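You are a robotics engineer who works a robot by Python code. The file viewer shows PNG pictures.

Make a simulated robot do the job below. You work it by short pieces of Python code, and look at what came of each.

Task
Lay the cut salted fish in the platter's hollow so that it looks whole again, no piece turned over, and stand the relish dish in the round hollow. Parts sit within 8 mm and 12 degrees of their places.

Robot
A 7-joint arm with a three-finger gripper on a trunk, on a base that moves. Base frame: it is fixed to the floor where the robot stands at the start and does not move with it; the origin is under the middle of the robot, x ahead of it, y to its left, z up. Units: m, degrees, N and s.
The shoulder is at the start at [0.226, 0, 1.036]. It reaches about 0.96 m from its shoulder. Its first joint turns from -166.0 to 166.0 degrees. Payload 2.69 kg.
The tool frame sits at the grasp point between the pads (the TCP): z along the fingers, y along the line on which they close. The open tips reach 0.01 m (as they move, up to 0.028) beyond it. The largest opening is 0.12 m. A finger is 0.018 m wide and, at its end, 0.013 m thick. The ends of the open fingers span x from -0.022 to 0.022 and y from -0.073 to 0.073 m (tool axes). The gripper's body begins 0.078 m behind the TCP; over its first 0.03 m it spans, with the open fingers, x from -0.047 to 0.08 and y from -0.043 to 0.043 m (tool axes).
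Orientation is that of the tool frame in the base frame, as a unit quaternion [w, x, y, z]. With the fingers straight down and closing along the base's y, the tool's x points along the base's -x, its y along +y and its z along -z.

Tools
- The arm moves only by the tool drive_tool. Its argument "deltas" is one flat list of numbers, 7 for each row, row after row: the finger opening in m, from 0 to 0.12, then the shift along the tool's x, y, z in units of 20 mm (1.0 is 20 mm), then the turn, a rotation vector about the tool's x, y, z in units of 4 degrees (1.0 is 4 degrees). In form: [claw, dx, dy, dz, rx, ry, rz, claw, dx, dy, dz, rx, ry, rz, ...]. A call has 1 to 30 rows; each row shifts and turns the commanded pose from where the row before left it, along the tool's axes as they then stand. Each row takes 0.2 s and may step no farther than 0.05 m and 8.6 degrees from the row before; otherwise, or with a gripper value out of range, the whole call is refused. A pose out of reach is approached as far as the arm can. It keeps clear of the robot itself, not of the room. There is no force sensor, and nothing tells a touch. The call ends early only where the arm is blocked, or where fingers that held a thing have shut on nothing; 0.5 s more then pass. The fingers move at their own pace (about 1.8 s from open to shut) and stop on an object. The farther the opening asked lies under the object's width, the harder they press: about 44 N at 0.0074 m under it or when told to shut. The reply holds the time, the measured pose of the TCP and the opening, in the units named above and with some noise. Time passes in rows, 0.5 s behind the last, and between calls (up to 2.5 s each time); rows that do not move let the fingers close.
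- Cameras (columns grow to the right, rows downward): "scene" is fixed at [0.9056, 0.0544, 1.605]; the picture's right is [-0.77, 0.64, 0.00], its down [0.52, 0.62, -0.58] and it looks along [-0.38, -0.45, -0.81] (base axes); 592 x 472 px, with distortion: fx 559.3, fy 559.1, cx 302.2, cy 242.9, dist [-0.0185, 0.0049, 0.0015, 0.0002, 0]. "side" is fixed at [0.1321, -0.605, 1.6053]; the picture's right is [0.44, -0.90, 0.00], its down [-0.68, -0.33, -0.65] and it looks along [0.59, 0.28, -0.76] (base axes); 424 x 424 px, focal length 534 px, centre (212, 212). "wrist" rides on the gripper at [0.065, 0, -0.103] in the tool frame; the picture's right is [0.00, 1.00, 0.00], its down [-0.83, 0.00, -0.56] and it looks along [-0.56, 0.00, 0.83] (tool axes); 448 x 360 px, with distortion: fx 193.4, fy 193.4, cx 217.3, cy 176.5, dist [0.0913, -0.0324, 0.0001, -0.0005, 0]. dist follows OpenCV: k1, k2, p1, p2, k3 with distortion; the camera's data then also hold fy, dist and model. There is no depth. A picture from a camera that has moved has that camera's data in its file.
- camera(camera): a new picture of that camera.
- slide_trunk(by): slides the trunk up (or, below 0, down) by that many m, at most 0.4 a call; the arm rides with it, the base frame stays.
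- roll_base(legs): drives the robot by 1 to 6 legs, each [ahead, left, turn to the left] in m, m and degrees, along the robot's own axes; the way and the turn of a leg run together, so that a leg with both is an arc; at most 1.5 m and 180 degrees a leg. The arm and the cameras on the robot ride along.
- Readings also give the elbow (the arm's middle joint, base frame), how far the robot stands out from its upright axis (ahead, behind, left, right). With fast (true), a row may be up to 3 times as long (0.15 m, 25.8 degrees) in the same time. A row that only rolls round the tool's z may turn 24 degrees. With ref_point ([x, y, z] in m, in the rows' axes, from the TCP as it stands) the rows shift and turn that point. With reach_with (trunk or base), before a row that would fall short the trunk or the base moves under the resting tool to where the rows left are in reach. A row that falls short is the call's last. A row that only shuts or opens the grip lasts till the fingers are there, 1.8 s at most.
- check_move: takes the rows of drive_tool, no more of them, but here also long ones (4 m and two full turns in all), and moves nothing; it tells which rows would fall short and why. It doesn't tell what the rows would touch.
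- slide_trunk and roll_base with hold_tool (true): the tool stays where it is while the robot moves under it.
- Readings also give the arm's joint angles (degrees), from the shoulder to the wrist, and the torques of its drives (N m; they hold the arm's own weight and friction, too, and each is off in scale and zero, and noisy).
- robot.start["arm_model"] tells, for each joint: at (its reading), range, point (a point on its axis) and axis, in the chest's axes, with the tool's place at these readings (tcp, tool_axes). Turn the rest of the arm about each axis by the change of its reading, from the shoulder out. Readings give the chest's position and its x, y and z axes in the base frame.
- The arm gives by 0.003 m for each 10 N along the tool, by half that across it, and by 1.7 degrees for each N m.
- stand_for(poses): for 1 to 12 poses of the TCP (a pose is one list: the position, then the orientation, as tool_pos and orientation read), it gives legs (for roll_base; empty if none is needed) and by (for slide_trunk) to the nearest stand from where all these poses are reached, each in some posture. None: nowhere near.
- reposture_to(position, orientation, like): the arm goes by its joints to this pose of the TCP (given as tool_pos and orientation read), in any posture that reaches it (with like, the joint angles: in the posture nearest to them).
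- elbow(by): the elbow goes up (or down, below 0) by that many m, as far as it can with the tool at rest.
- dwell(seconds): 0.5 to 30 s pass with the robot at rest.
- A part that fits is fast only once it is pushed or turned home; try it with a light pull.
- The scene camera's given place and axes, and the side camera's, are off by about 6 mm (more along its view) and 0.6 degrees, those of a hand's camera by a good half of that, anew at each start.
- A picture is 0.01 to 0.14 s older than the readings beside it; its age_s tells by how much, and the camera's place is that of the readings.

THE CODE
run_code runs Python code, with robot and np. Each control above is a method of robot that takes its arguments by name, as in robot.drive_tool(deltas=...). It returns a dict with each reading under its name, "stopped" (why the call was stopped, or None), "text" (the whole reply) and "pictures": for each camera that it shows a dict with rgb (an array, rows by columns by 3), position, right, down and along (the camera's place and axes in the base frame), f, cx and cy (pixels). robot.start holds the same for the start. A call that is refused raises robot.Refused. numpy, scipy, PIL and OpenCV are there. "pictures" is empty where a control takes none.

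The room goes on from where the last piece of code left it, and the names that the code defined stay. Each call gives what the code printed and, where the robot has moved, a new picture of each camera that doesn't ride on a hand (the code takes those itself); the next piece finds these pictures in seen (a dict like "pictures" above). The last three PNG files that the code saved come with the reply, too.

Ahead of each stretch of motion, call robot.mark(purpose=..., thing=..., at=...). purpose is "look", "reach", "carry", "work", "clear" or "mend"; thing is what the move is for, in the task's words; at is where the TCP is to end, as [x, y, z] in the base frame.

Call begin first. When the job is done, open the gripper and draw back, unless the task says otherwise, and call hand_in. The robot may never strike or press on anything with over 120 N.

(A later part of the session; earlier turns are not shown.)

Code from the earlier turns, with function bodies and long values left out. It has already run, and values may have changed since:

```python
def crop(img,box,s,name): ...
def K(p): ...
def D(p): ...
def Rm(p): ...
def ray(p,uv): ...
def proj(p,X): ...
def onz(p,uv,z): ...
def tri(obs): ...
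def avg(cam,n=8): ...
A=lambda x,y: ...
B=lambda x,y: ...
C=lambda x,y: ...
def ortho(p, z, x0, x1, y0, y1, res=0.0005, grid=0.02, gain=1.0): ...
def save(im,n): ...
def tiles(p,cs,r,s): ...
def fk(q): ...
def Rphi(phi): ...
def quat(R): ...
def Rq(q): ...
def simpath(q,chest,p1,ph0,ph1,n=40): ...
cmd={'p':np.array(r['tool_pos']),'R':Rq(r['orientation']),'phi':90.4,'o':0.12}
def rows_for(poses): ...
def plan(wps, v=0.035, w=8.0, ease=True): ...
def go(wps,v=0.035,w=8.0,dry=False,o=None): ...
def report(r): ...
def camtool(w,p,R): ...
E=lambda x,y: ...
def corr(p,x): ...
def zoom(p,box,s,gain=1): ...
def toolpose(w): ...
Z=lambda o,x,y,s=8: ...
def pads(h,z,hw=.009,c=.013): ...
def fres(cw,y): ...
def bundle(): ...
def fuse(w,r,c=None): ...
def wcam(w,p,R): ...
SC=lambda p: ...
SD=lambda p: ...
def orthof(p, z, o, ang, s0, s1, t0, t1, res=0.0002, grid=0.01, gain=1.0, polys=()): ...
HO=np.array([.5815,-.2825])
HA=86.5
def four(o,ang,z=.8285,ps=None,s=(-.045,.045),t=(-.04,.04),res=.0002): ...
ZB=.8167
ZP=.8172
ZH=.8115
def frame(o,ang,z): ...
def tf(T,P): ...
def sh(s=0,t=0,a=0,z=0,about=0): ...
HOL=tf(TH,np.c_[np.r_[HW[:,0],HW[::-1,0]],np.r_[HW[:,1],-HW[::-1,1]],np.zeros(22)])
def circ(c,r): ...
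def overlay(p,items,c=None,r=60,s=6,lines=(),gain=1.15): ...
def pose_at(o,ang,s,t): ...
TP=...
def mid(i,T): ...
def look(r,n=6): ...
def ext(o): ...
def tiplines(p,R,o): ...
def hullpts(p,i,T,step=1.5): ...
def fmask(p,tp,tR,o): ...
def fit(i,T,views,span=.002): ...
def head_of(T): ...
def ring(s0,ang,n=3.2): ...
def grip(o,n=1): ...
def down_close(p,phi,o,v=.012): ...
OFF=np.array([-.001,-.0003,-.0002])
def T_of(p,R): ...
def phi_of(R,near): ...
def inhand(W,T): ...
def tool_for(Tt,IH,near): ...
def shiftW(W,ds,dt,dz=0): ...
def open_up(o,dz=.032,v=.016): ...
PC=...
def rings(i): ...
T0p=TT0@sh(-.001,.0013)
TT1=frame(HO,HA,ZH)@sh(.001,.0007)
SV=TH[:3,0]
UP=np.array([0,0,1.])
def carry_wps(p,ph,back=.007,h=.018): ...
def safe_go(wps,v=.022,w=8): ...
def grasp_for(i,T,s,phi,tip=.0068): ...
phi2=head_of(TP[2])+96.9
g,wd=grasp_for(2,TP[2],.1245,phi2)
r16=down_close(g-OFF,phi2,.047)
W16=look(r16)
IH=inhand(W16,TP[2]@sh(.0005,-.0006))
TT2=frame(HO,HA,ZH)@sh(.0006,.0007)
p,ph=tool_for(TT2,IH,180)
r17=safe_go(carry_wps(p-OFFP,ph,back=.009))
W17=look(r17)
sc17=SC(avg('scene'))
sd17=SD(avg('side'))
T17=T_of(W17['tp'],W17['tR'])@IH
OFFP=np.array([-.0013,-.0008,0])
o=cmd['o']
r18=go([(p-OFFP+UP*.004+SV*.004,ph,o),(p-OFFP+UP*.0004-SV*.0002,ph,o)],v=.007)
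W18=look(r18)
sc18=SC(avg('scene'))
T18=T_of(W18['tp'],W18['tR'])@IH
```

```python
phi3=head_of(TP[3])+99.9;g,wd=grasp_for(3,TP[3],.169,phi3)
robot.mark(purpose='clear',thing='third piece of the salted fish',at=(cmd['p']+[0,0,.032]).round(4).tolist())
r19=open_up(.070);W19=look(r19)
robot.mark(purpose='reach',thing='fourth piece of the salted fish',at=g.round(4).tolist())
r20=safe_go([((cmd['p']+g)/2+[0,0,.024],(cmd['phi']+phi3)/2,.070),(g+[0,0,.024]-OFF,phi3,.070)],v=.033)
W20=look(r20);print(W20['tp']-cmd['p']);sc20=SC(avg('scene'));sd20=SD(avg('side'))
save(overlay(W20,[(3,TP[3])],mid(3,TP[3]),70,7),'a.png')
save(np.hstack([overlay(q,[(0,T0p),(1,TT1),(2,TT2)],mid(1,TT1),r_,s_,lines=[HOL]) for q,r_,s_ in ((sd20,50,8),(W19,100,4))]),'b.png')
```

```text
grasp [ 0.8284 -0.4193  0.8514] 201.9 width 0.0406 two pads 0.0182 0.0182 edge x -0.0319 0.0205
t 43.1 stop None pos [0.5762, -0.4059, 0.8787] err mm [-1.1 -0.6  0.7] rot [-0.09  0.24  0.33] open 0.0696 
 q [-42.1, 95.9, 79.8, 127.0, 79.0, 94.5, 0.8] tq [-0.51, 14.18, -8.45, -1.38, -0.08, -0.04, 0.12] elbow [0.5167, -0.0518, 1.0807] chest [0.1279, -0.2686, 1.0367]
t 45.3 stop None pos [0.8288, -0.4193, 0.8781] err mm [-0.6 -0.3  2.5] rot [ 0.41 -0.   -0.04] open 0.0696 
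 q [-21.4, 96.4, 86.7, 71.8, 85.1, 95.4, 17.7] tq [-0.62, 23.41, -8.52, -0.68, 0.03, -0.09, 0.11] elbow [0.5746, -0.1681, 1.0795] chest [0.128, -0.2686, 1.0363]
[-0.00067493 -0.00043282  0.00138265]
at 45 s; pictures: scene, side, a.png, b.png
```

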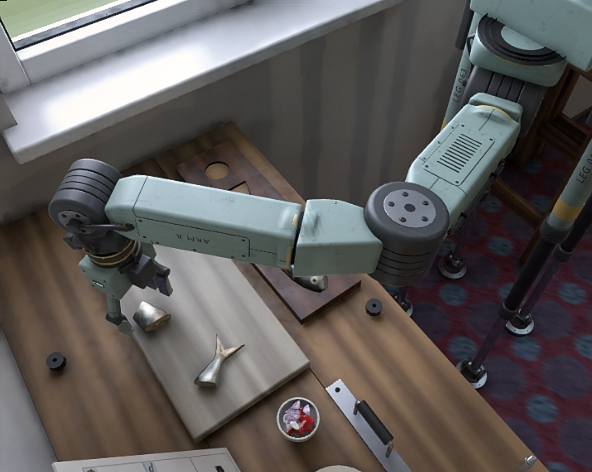

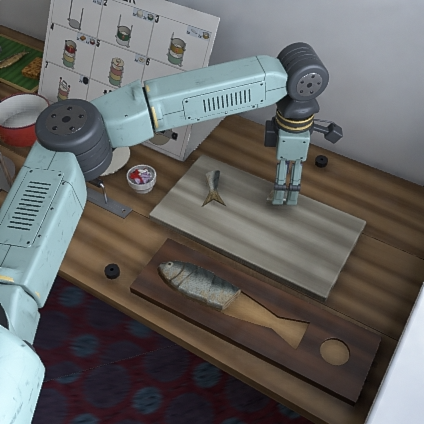

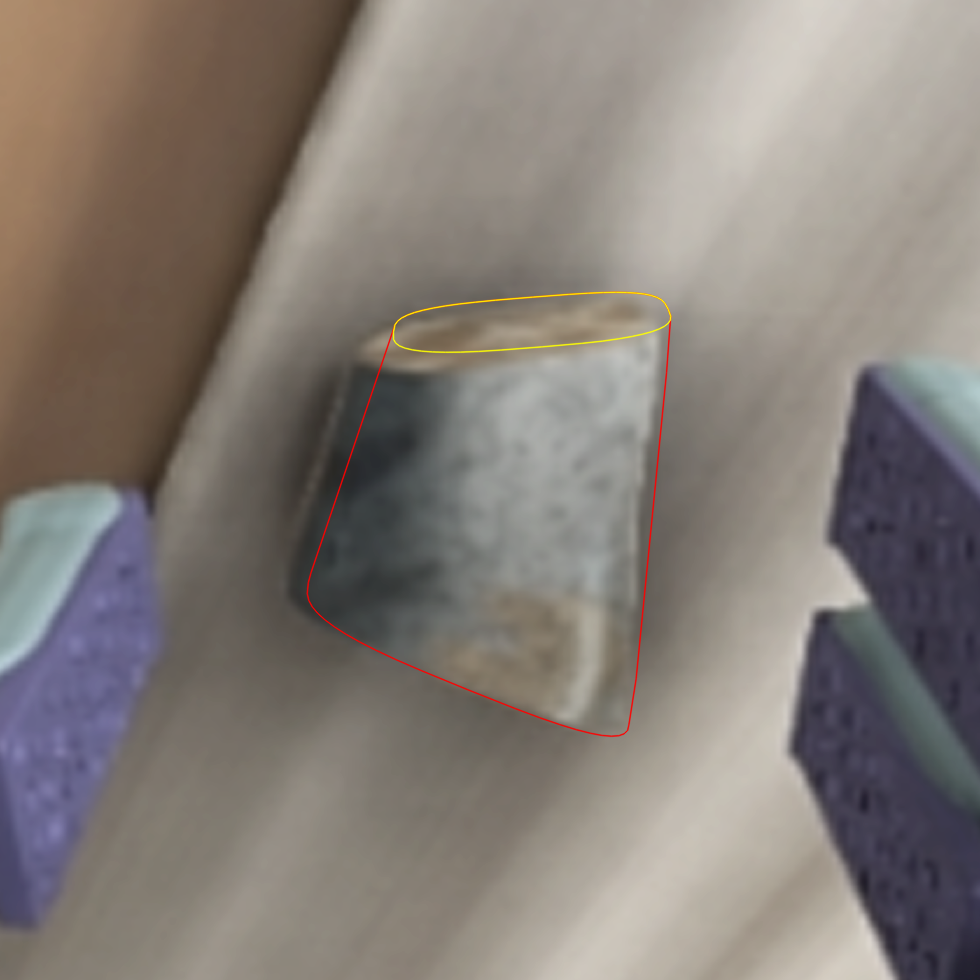

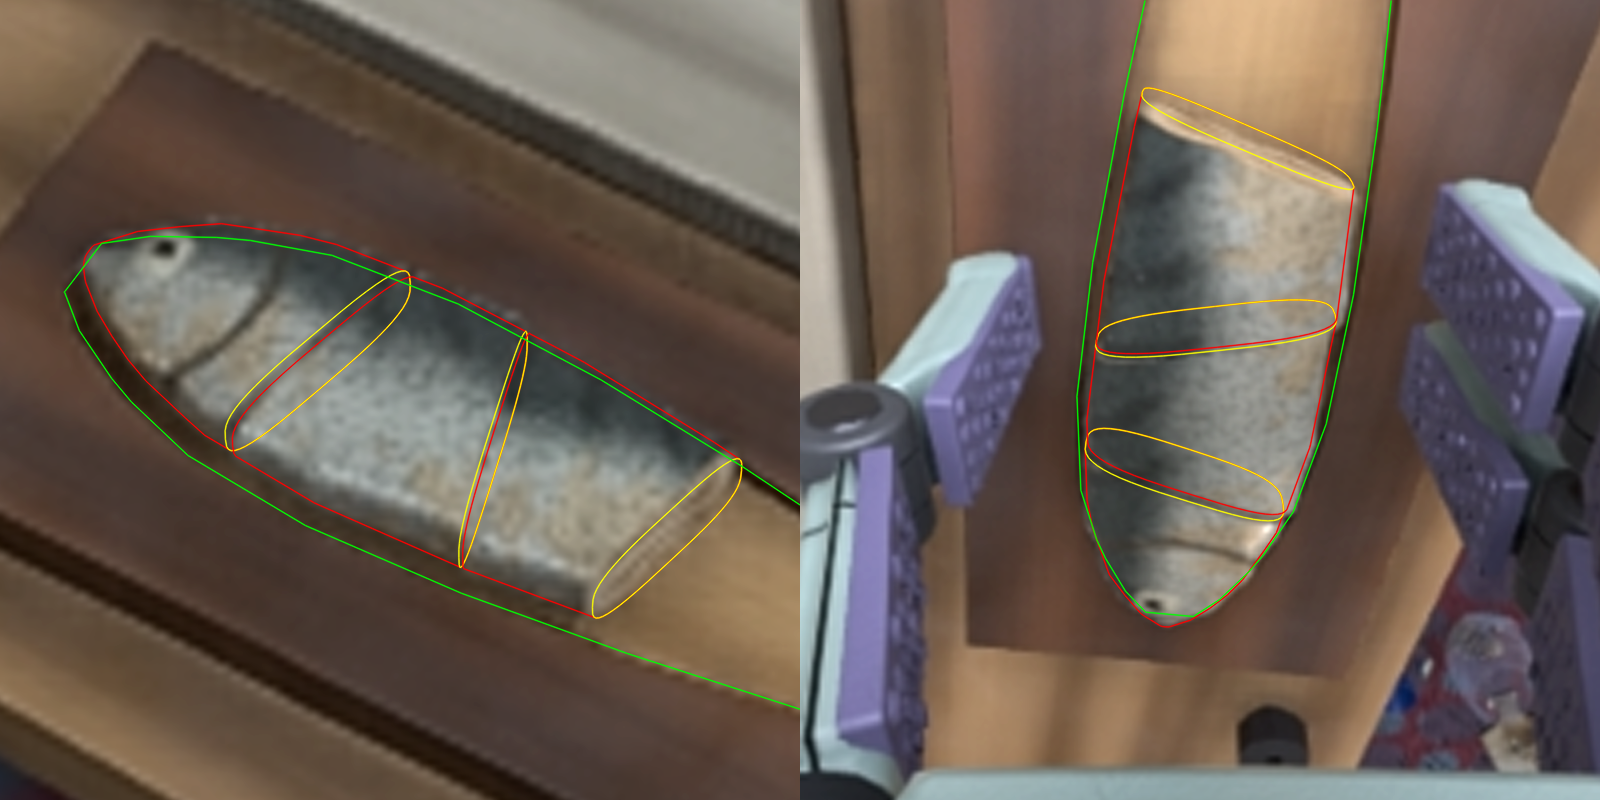

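```python
WS=np.array([(0,3),(9,10.8),(24,19.3),(45,26),(74,28.4),(110,26.5),(147,22.2),(187,16.2),(223,8.5),(234,7.5)])/1000
PC[3][1]=(.188,-14.5)
RG=[np.vstack(rings(i)) for i in range(5)]
TP[3]=TP[3]@sh(-.0008,.0018,2.0,about=.1676);phi3=head_of(TP[3])+98.5
g,wd=grasp_for(3,TP[3],.168,phi3)
a=overlay(W20,[(3,TP[3])],mid(3,TP[3]),70,6)
r21=down_close(g-OFF-UP*.0005,phi3,round(wd-.0057,4))
W21=look(r21);print(W21['tp']-cmd['p'])
save(np.hstack([a,overlay(W21,[(3,TP[3])],mid(3,TP[3]),70,6)]),'a.png')
```

```text
grasp [ 0.8294 -0.4173  0.8514] 202.5 width 0.0412 two pads 0.0188 0.0189 edge x -0.0304 0.0214
t 47.7 stop None pos [0.8293, -0.418, 0.8511] err mm [-1.1 -1.   0. ] rot [ 0.35 -0.1   0.09] open 0.0396 
 q [-21.7, 94.5, 88.2, 72.4, 86.5, 93.3, 17.2] tq [-0.34, 22.98, -8.94, -0.96, 0.0, -0.11, 0.05] elbow [0.5725, -0.1659, 1.0662] chest [0.1279, -0.2686, 1.0363]
[-4.58355712e-04 -1.16405281e-03 -1.53599088e-05]
at 48 s; pictures: scene, side, a.png
```

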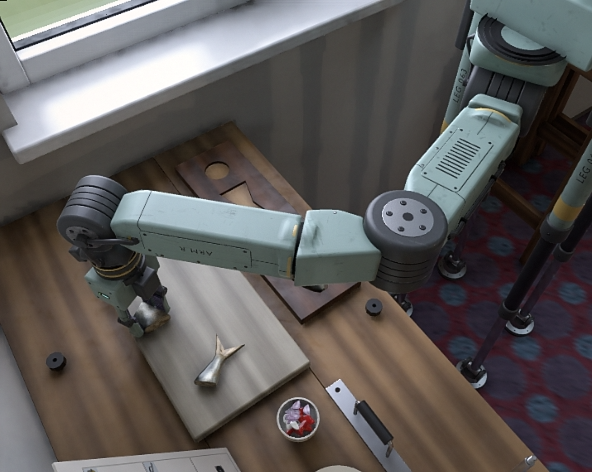

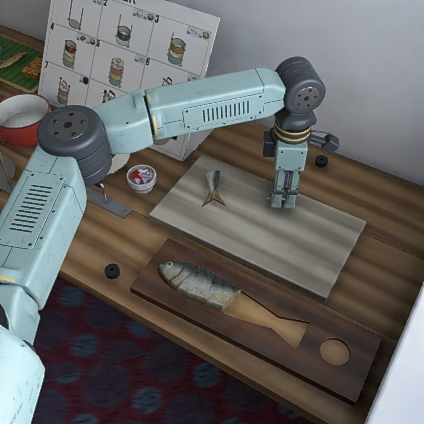

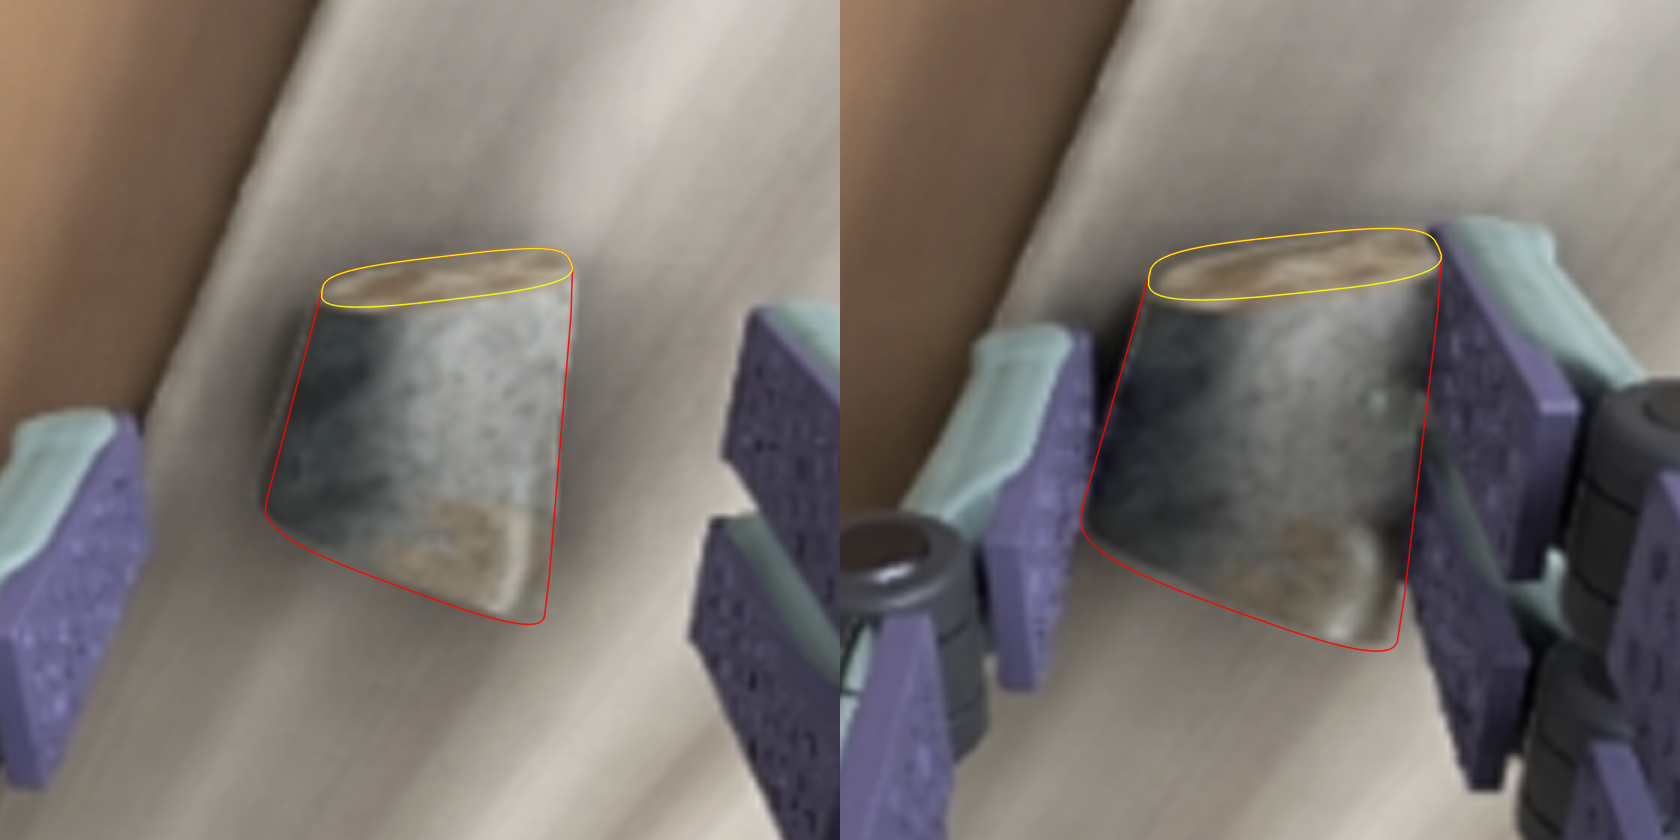

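```python
IH=inhand(W21,TP[3])
T1p=TT1@sh(-.001);T2p=TT2@sh(-.0012,-.0003)
TT3=frame(HO,HA,ZH)@sh(-.0002,.0007)
p,ph=tool_for(TT3,IH,180);print(p,ph)
robot.mark(purpose='carry',thing='fourth piece of the salted fish',at=p.round(4).tolist())
r22=safe_go(carry_wps(p-OFFP,ph,back=.007))
W22=look(r22);print(W22['tp']-cmd['p']);sc22=SC(avg('scene'));sd22=SD(avg('side'))
T22=T_of(W22['tp'],W22['tR'])@IH
save(overlay(W22,[(3,T22),(2,T2p)],mid(3,T22),110,5,lines=[HOL]),'a.png')
save(orthof(W22,ZP,HO,HA,-.035,.28,-.07,.07,.0002,gain=1.3),'b.png')
save(np.hstack([overlay(q,[(3,T22),(2,T2p)],mid(3,T22),50,8,lines=[HOL]) for q in (sc22,sd22)]),'c.png')
```

```text
[ 0.57396198 -0.45086354  0.84584618] 185.00011735528244
t 51.3 stop None pos [0.5766, -0.4587, 0.8638] err mm [ 1.8 -1.6 -0. ] rot [0.32 0.01 0.35] open 0.0396 
 q [-33.0, 95.7, 82.6, 123.6, 81.1, 93.2, -6.0] tq [-0.44, 15.26, -8.4, -1.83, -0.13, -0.07, 0.11] elbow [0.5483, -0.0978, 1.0742] chest [0.1277, -0.2688, 1.0352]
[ 6.76375101e-04 -1.26881591e-03 -5.53954640e-05]
at 51 s; pictures: scene, side, a.png, b.png, c.png
```

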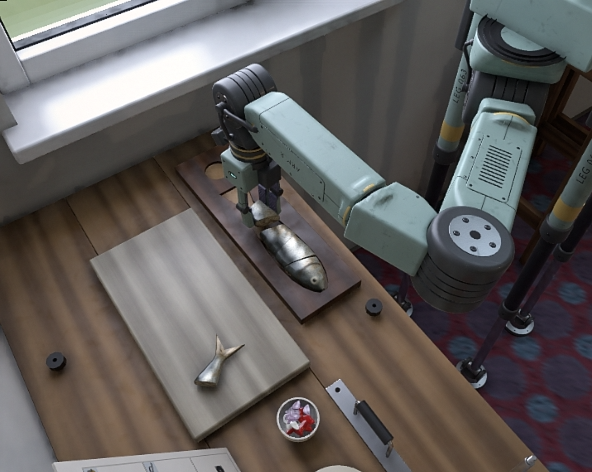

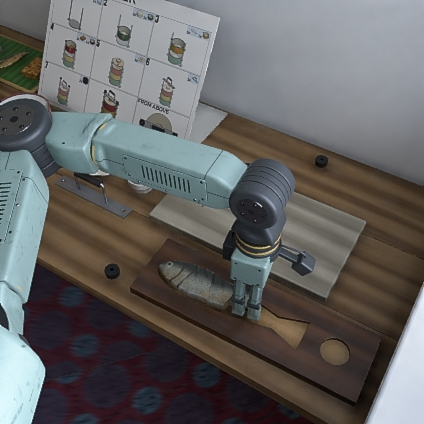

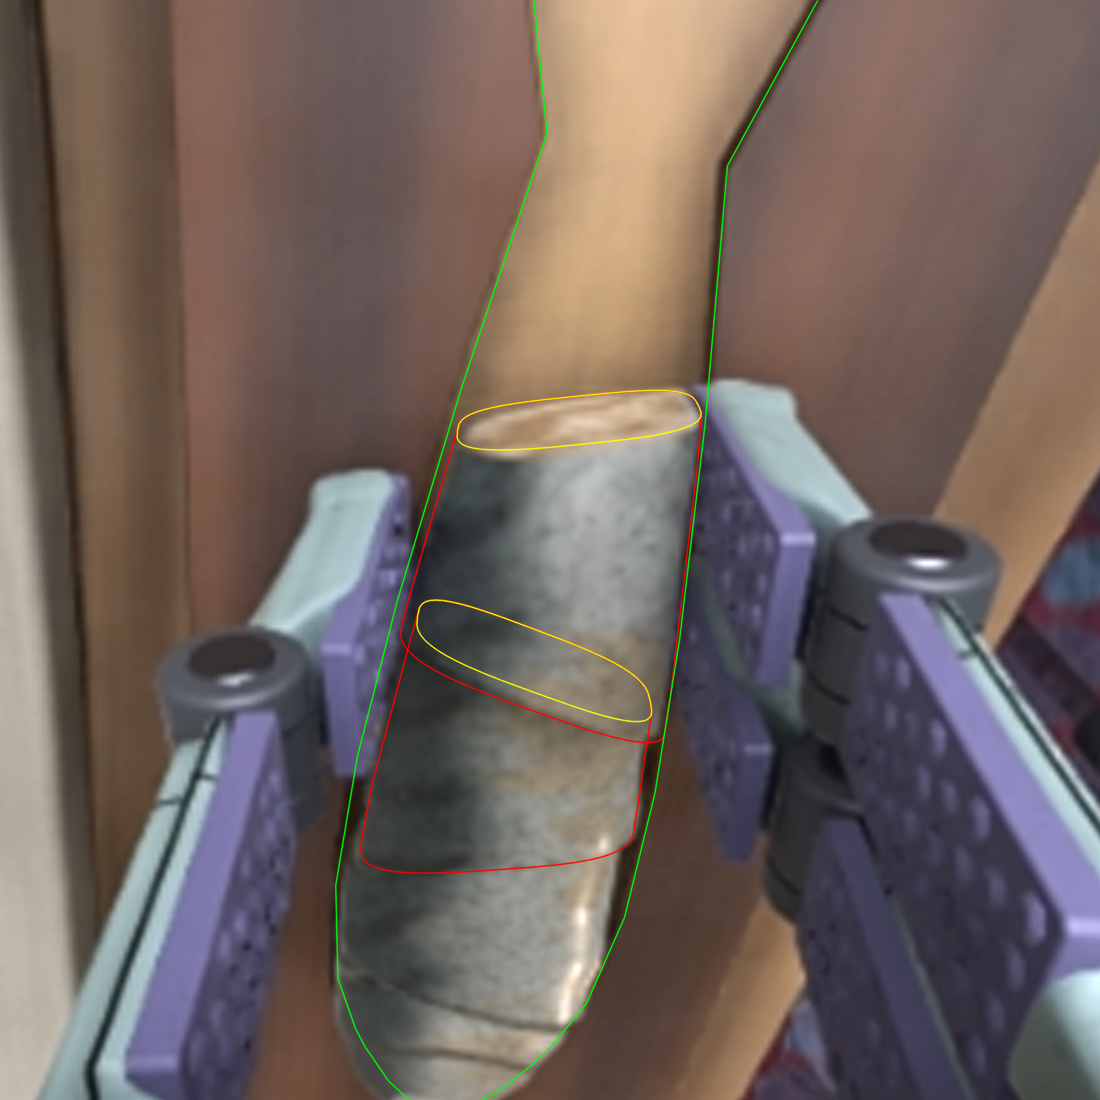

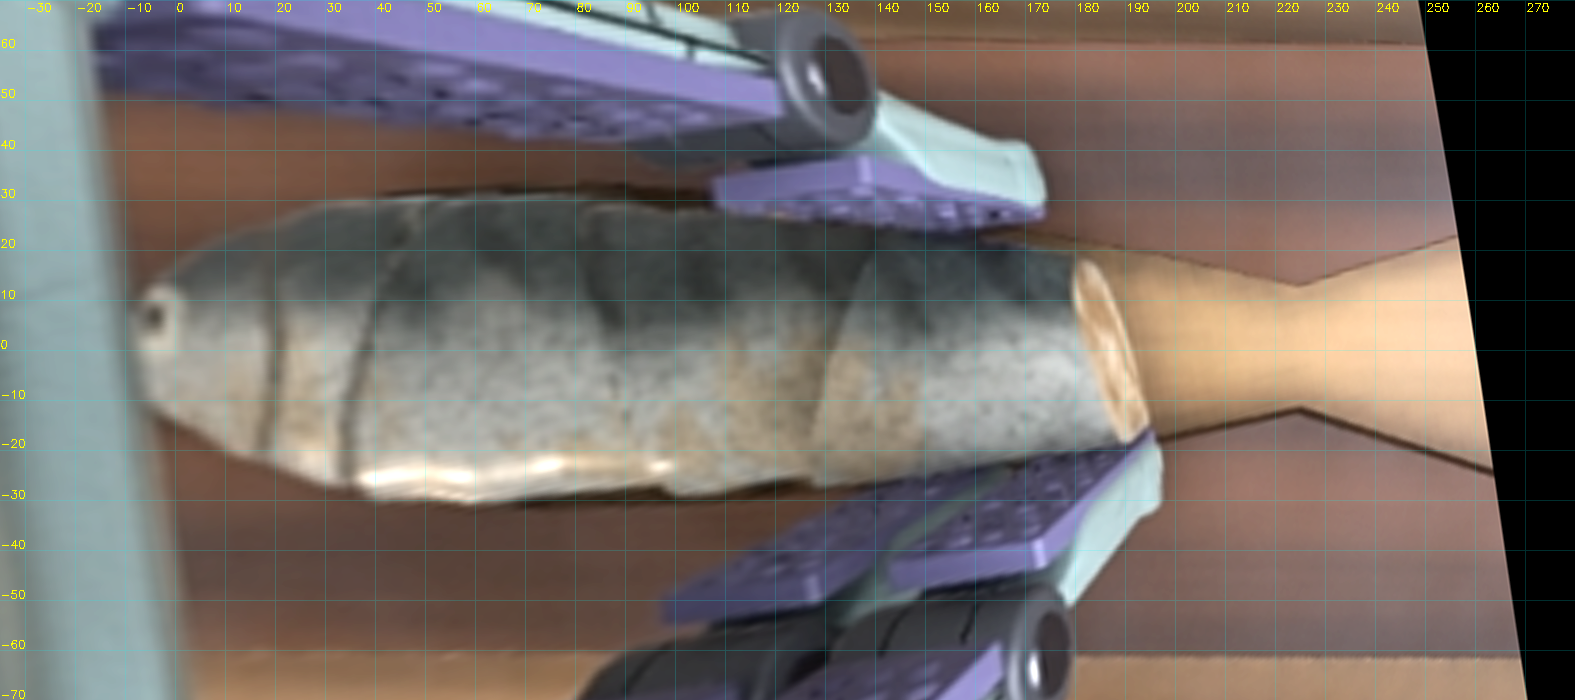

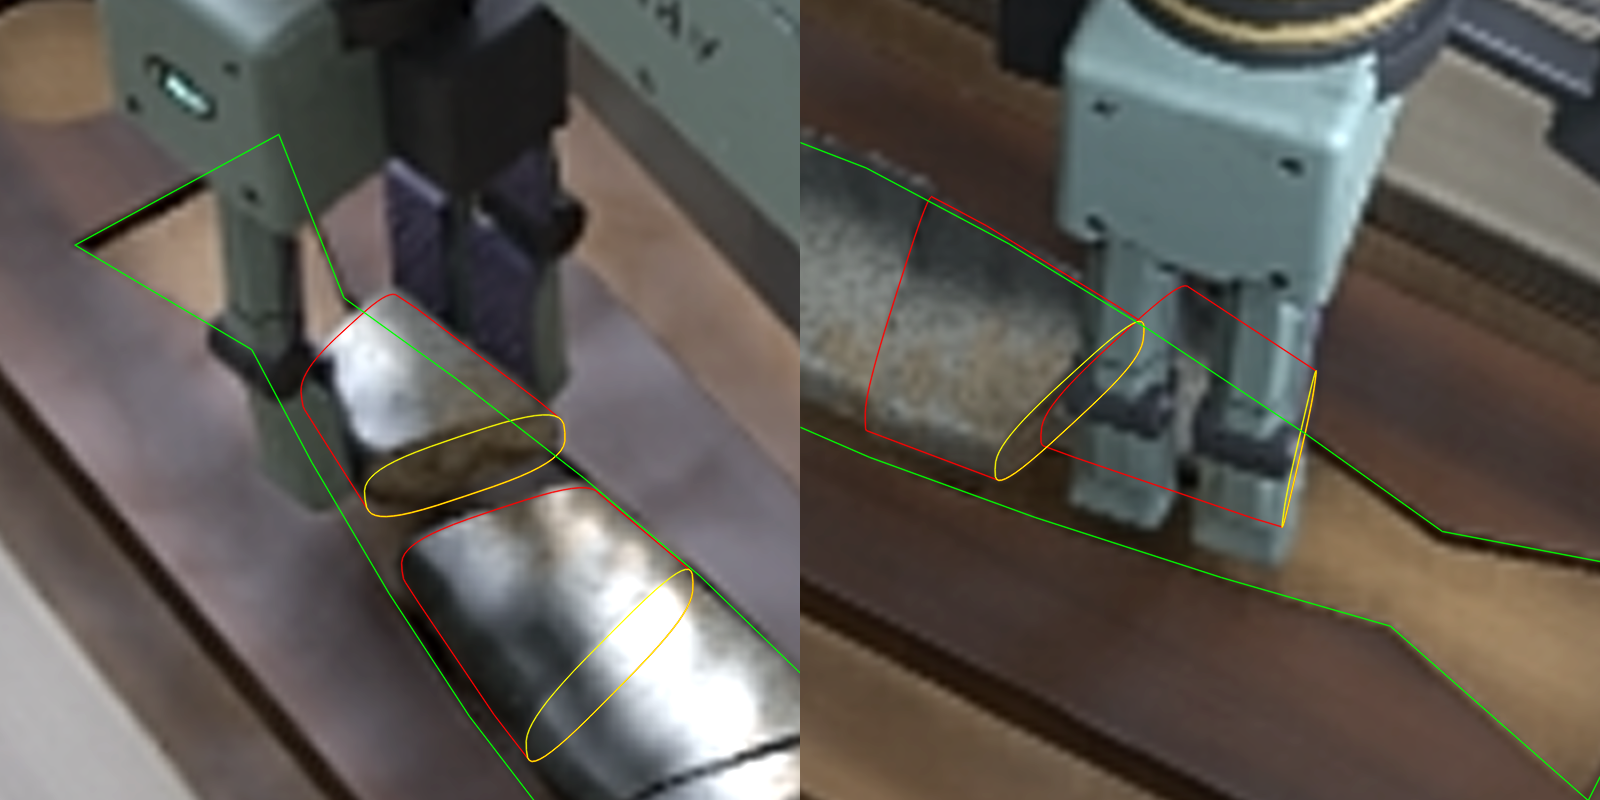

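```python
OFFP=np.array([.0004,-.0012,0]);o=cmd['o']
r23=go([(p-OFFP+UP*.005+SV*.0025,ph,o),(p-OFFP+UP*.0005,ph,o)],v=.007)
W23=look(r23);print(W23['tp']-cmd['p']);sc23=SC(avg('scene'))
T23=T_of(W23['tp'],W23['tR'])@IH
save(np.hstack([overlay(W23,[],mid(3,T23),100,4),overlay(sc23,[],mid(3,T23),50,8,gain=1.5)]),'a.png')
```

```text
t 52.4 stop None pos [0.5736, -0.452, 0.8467] err mm [ 0.  -2.3  0.4] rot [0.32 0.01 0.35] open 0.0396 
 q [-34.2, 94.5, 84.7, 124.9, 83.2, 92.0, -5.8] tq [-0.22, 14.88, -8.09, -1.7, 0.01, -0.14, 0.13] elbow [0.5429, -0.0924, 1.0669] chest [0.1276, -0.2688, 1.0353]
[ 0.00017127 -0.00171939  0.00013417]
at 52 s; pictures: scene, side, a.png
```

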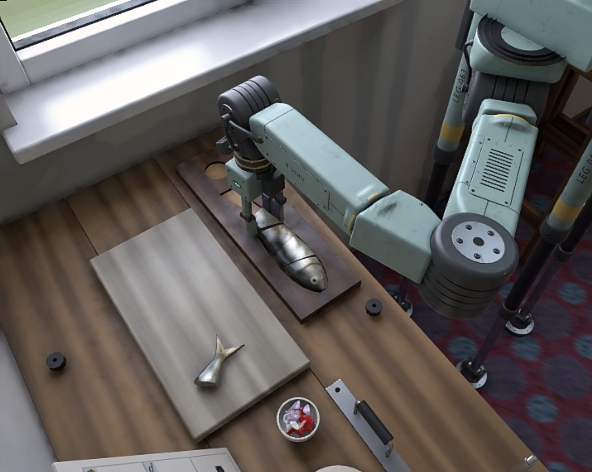

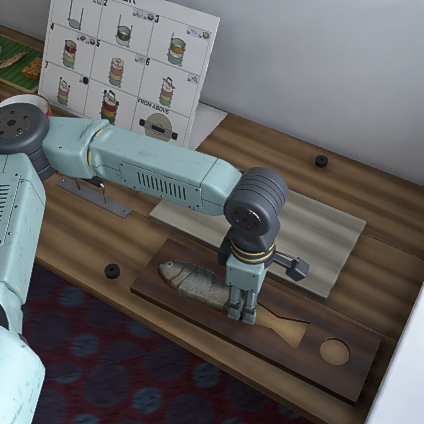

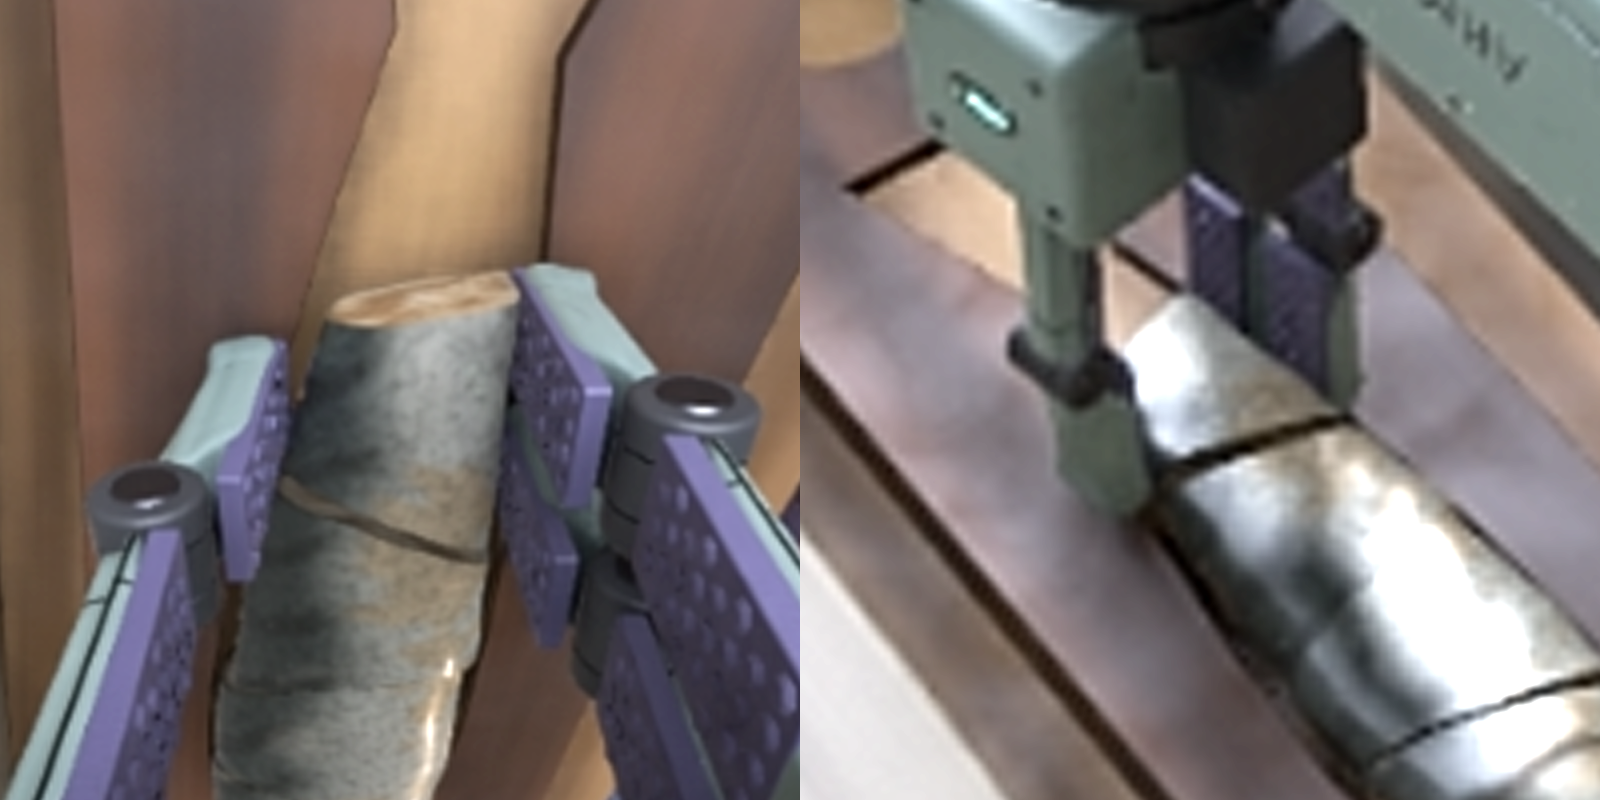

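```python
r=go([(cmd['p']-SV*.0014-UP*.0003,ph,cmd['o'])])
robot.mark(purpose='clear',thing='fourth piece of the salted fish',at=(cmd['p']+[0,0,.032]).round(4).tolist())
r24=open_up(.060);W24=look(r24)
phi4=head_of(TP[4])+98;g=tf(TP[4],[.208,0,0])[0];g[2]=ZB+.0063+ext(.027);print(g,phi4)
robot.mark(purpose='reach',thing='tail piece of the salted fish',at=g.round(4).tolist())
r25=safe_go([((cmd['p']+g)/2+[0,0,.024],(cmd['phi']+phi4)/2,.060),(g+[0,0,.024]-OFF,phi4,.060)],v=.033)
W25=look(r25);print(W25['tp']-cmd['p']);sc25=SC(avg('scene'));sd25=SD(avg('side'))
save(overlay(W25,[(4,TP[4])],mid(4,TP[4]),80,6),'a.png')
save(np.hstack([overlay(q,[(2,T2p),(3,TT3)],mid(2,TT1),r_,s_,lines=[HOL]) for q,r_,s_ in ((sd25,50,8),(W24,100,4))]),'b.png')
save(np.vstack([orthof(W25,z,TP[4][:2,3],head_of(TP[4]),.175,.285,-.032,.032,.0001,gain=1.1) for z in (ZB+.004,ZB+.012)]),'c.png')
```

```text
t 53.1 stop None pos [0.5727, -0.4495, 0.8468] err mm [-0.9 -1.2  0.8] rot [0.24 0.09 0.35] open 0.0396 
 q [-34.7, 94.5, 84.6, 125.2, 83.2, 92.0, -5.5] tq [-0.44, 15.27, -8.25, -1.11, -0.05, 0.08, 0.05] elbow [0.5389, -0.0926, 1.0663] chest [0.1277, -0.2689, 1.0353]
t 54.8 stop None pos [0.5748, -0.4497, 0.8776] err mm [ 1.2 -1.4 -0.4] rot [0.24 0.09 0.35] open 0.06 
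 q [-34.4, 96.7, 80.8, 124.2, 79.2, 94.0, -5.4] tq [-0.02, 14.83, -8.13, -1.73, -0.14, 0.02, 0.14] elbow [0.5404, -0.0895, 1.0846] chest [0.1276, -0.2689, 1.0353]
[ 0.80480657 -0.27982007  0.85092618] 125.0
t 57.3 stop None pos [0.8051, -0.2782, 0.8769] err mm [-0.7  1.3  1.8] rot [ 0.25 -0.04  0.02] open 0.0596 
 q [-40.2, 93.3, 82.3, 83.6, 87.6, 98.2, 101.6] tq [-0.48, 22.1, -8.79, -0.56, 0.04, -0.06, 0.05] elbow [0.5247, -0.0601, 1.0605] chest [0.1276, -0.2688, 1.0353]
[-0.00067577  0.00083714  0.00116291]
at 57 s; pictures: scene, side, a.png, b.png, c.png
```

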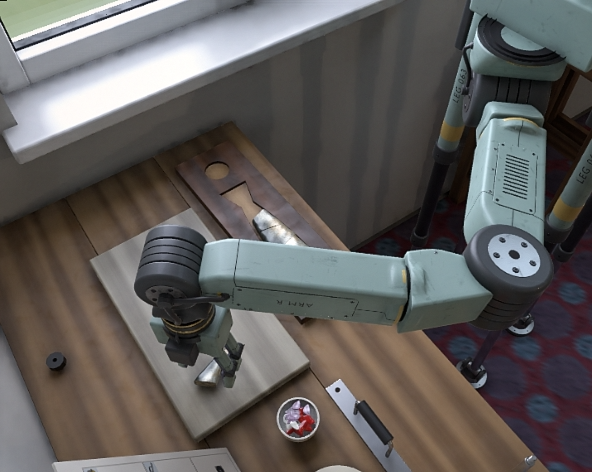

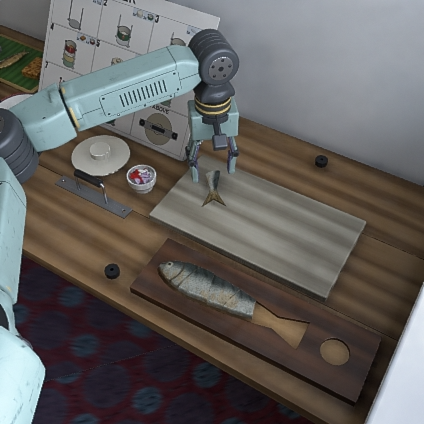

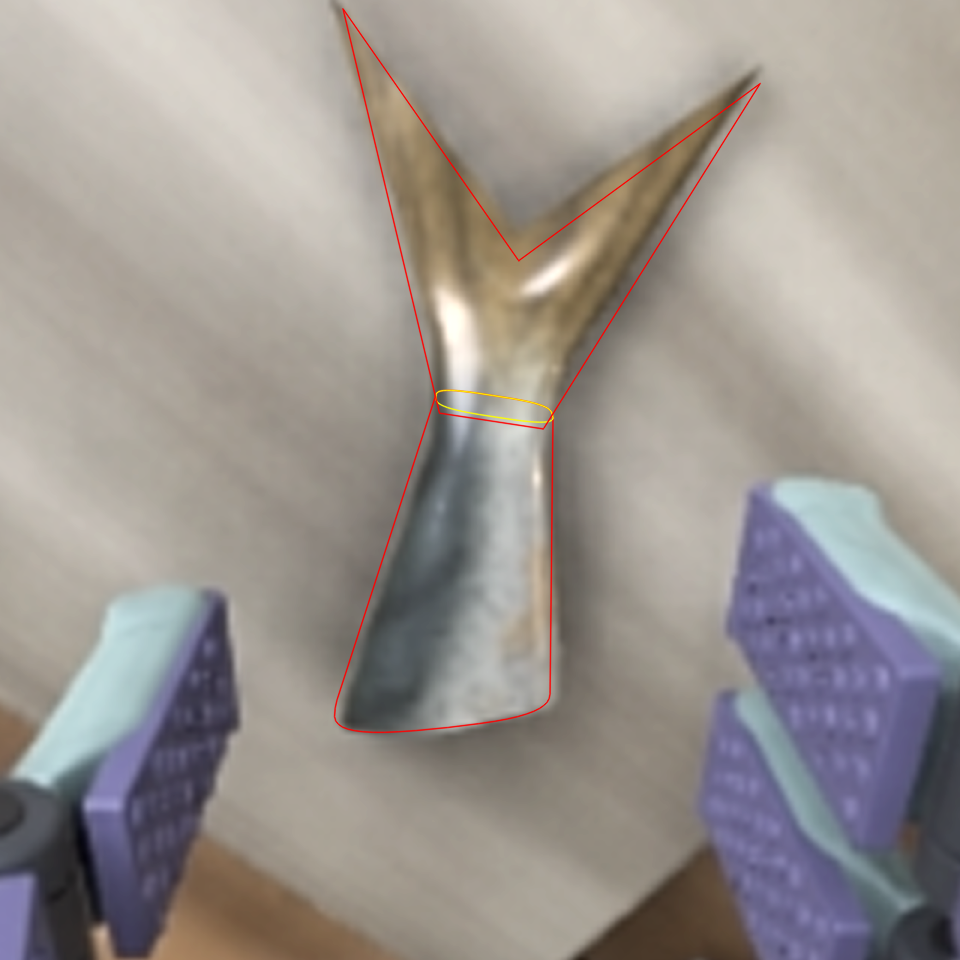

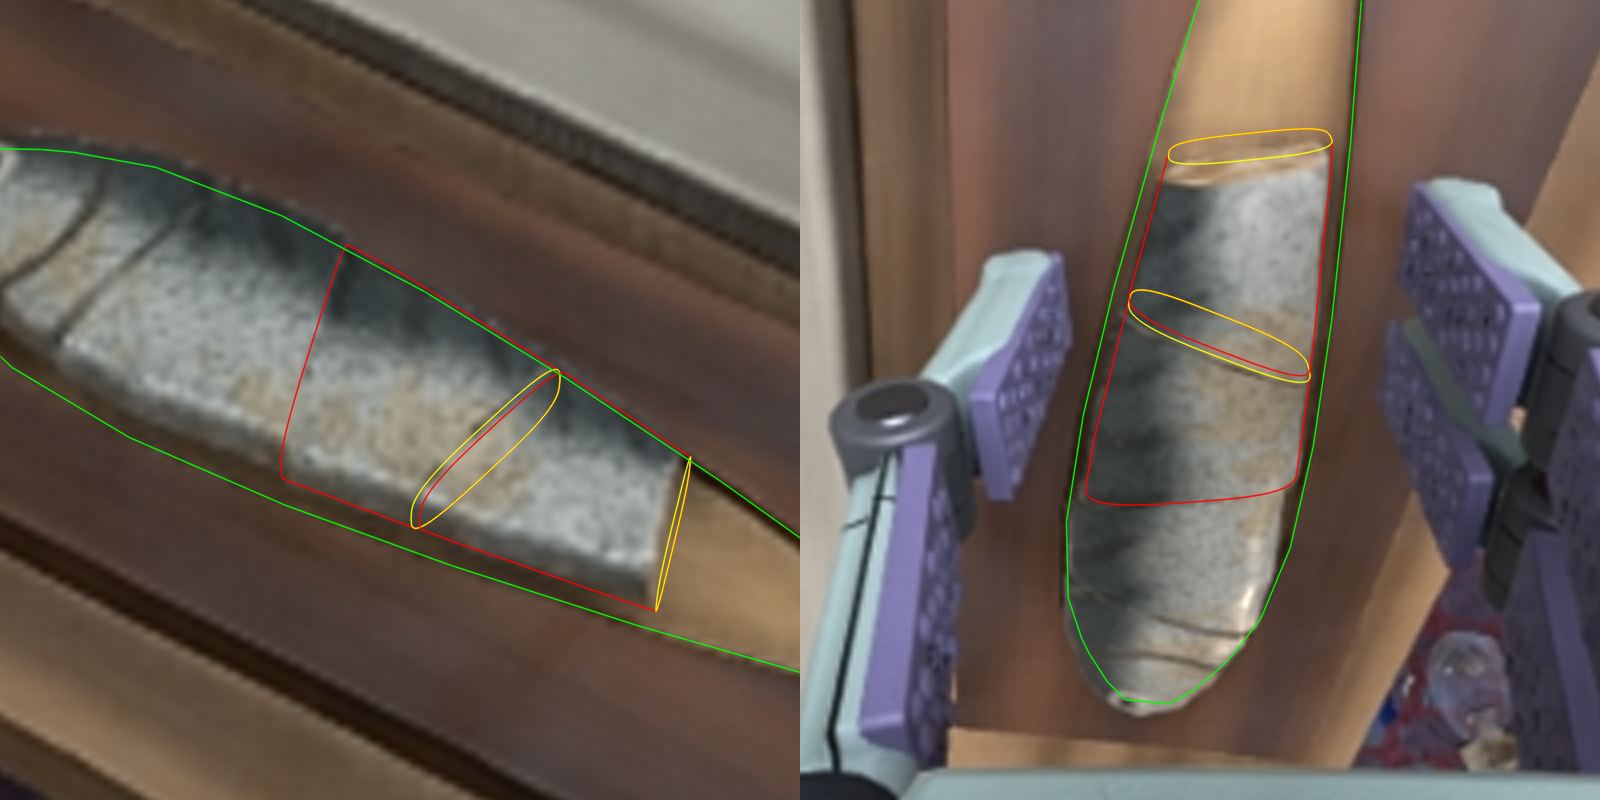

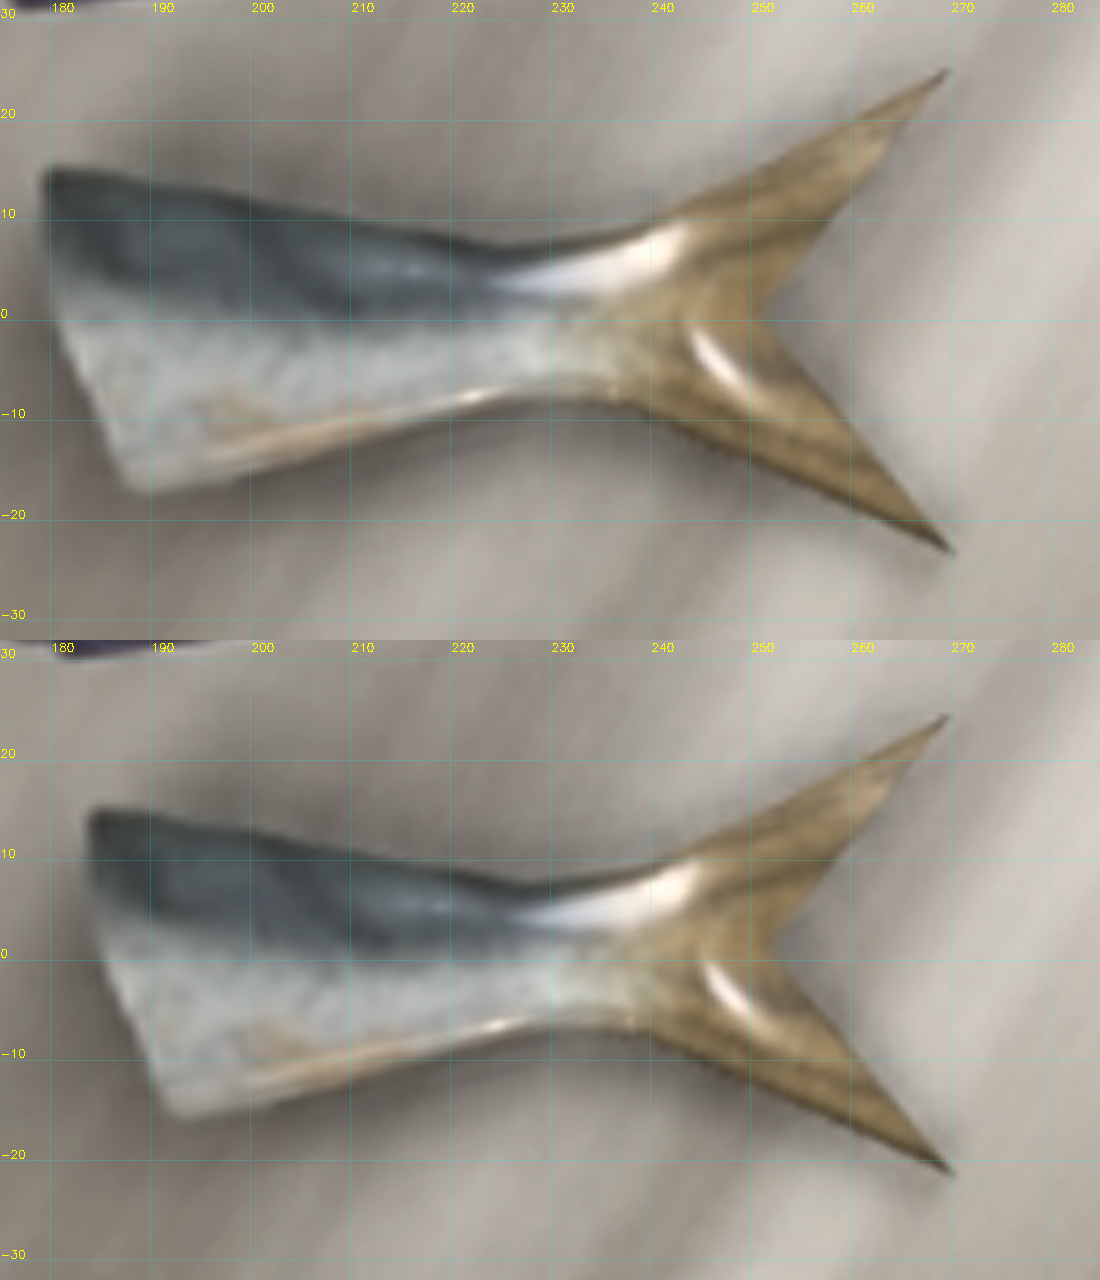

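```python
WS=np.array([(0,3),(9,10.8),(24,19.3),(45,26),(74,28.4),(110,26.5),(147,22.2),(187,16.2),(226,7.7),(234,7.4)])/1000
FIN=np.array([(.236,.0075,.004),(.2703,.024,.004),(.2515,0,.004),(.2703,-.024,.004),(.236,-.0075,.004)])
RG=[np.vstack(rings(i)) for i in range(5)]
TP[4]=TP[4]@sh(0,0,1.0,about=.218);phi4=head_of(TP[4])+101.3
g,wd=grasp_for(4,TP[4],.211,phi4,tip=.0063)
r26=down_close(g-np.array([-.0007,.0006,.0006]),phi4,round(wd-.0055,4))
W26=look(r26);print(W26['tp']-cmd['p'])
save(overlay(W26,[(4,TP[4])],tf(TP[4],[.232,0,.005]),85,6),'a.png')
```

```text
grasp [ 0.8034 -0.2827  0.8509] 129.3 width 0.0268 two pads 0.0113 0.0111 edge x -0.0199 0.0183
t 59.7 stop None pos [0.8037, -0.2829, 0.8521] err mm [-0.4  0.4  1.8] rot [ 0.25 -0.03 -0.04] open 0.026 
 q [-40.3, 91.6, 84.0, 84.9, 89.1, 96.3, 96.3] tq [-0.11, 20.99, -9.22, -0.48, -0.08, -0.04, 0.12] elbow [0.5226, -0.0587, 1.0474] chest [0.1276, -0.2688, 1.0353]
[-6.24781027e-04  1.75467567e-05  1.67026955e-03]
at 60 s; pictures: scene, side, a.png
```

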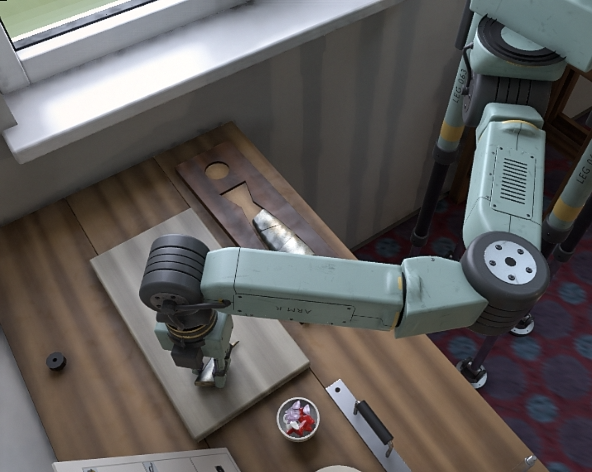

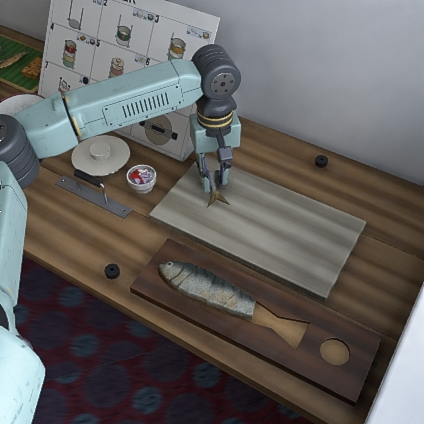

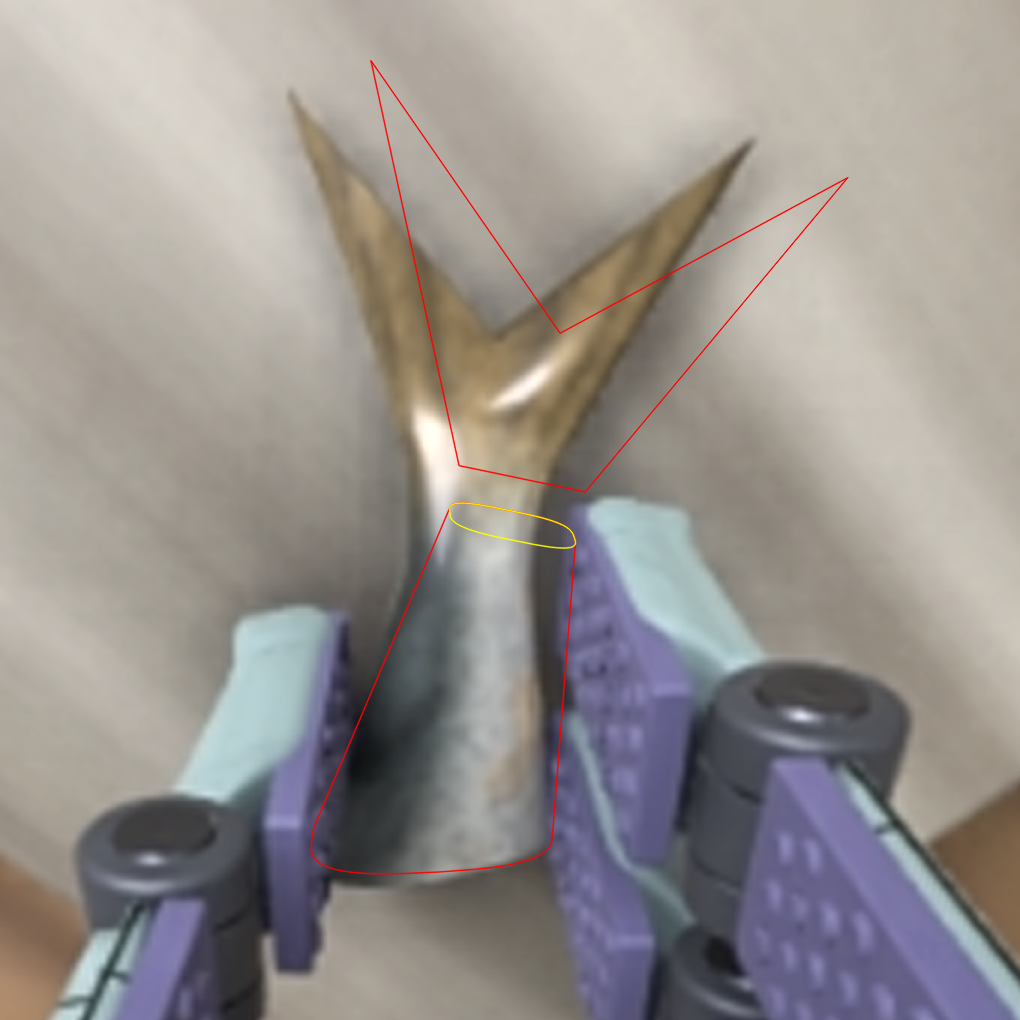

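```python
def ov2uv(p,c,r,s,xy):
    u,v=proj(p,c)[0];return (np.array(xy,float)+.5)/s-.5+[int(u)-r,int(v)-r]
uv=ov2uv(W26,tf(TP[4],[.232,0,.005]),85,6,[(290,90),(755,138)]);Q=tf(np.linalg.inv(TP[4]),onz(W26,uv,ZB+.004));print(Q,np.linalg.norm(Q[0]-Q[1]))
d=Q[0]-Q[1];an=np.degrees(np.arctan2(d[1],d[0]))-90;m=Q.mean(0);print(an,m)
T26=TP[4]@sh(m[0]-.2703,m[1],an,about=.2703)
save(overlay(W26,[(4,T26)],tf(TP[4],[.232,0,.005]),85,6),'a.png')
IH=inhand(W26,T26)
TT4=frame(HO,HA,ZH)@sh(-.0022,.0002)
p,ph=tool_for(TT4,IH,180);print(p,ph)
robot.mark(purpose='carry',thing='tail piece of the salted fish',at=p.round(4).tolist())
OFFP=np.array([-.0003,-.001,0.0003])
r27=safe_go(carry_wps(p-OFFP,ph,back=.004,h=.02))
W27=look(r27);print(W27['tp']-cmd['p']);sc27=SC(avg('scene'));sd27=SD(avg('side'))
T27=T_of(W27['tp'],W27['tR'])@IH;T3p=TT3@sh(-.002)
save(overlay(W27,[(4,T27),(3,T3p)],tf(T27,[.232,0,.005]),100,5,lines=[HOL]),'b.png')
save(np.hstack([overlay(q,[(4,T27),(3,T3p)],mid(4,T27),50,8,lines=[HOL]) for q in (sc27,sd27)]),'c.png')
```

```text
[[ 0.26647204  0.03111893  0.004     ]
 [ 0.27165626 -0.01386204  0.004     ]] 0.045278735770704764
6.574530607803069 [0.26906415 0.00862845 0.004     ]
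[ 0.56963481 -0.49168821  0.84679256] 181.25344372657023
t 63.7 stop None pos [0.5682, -0.4958, 0.8655] err mm [-1.5 -1.1 -1. ] rot [-0.08  0.24  0.21] open 0.026 
 q [-27.4, 101.5, 86.0, 120.9, 77.9, 87.5, -4.5] tq [-0.77, 14.61, -8.92, -1.91, -0.13, -0.16, 0.13] elbow [0.557, -0.134, 1.1092] chest [0.127, -0.2687, 1.0358]
[-0.00092916 -0.00058645 -0.00028859]
at 64 s; pictures: scene, side, a.png, b.png, c.png
```

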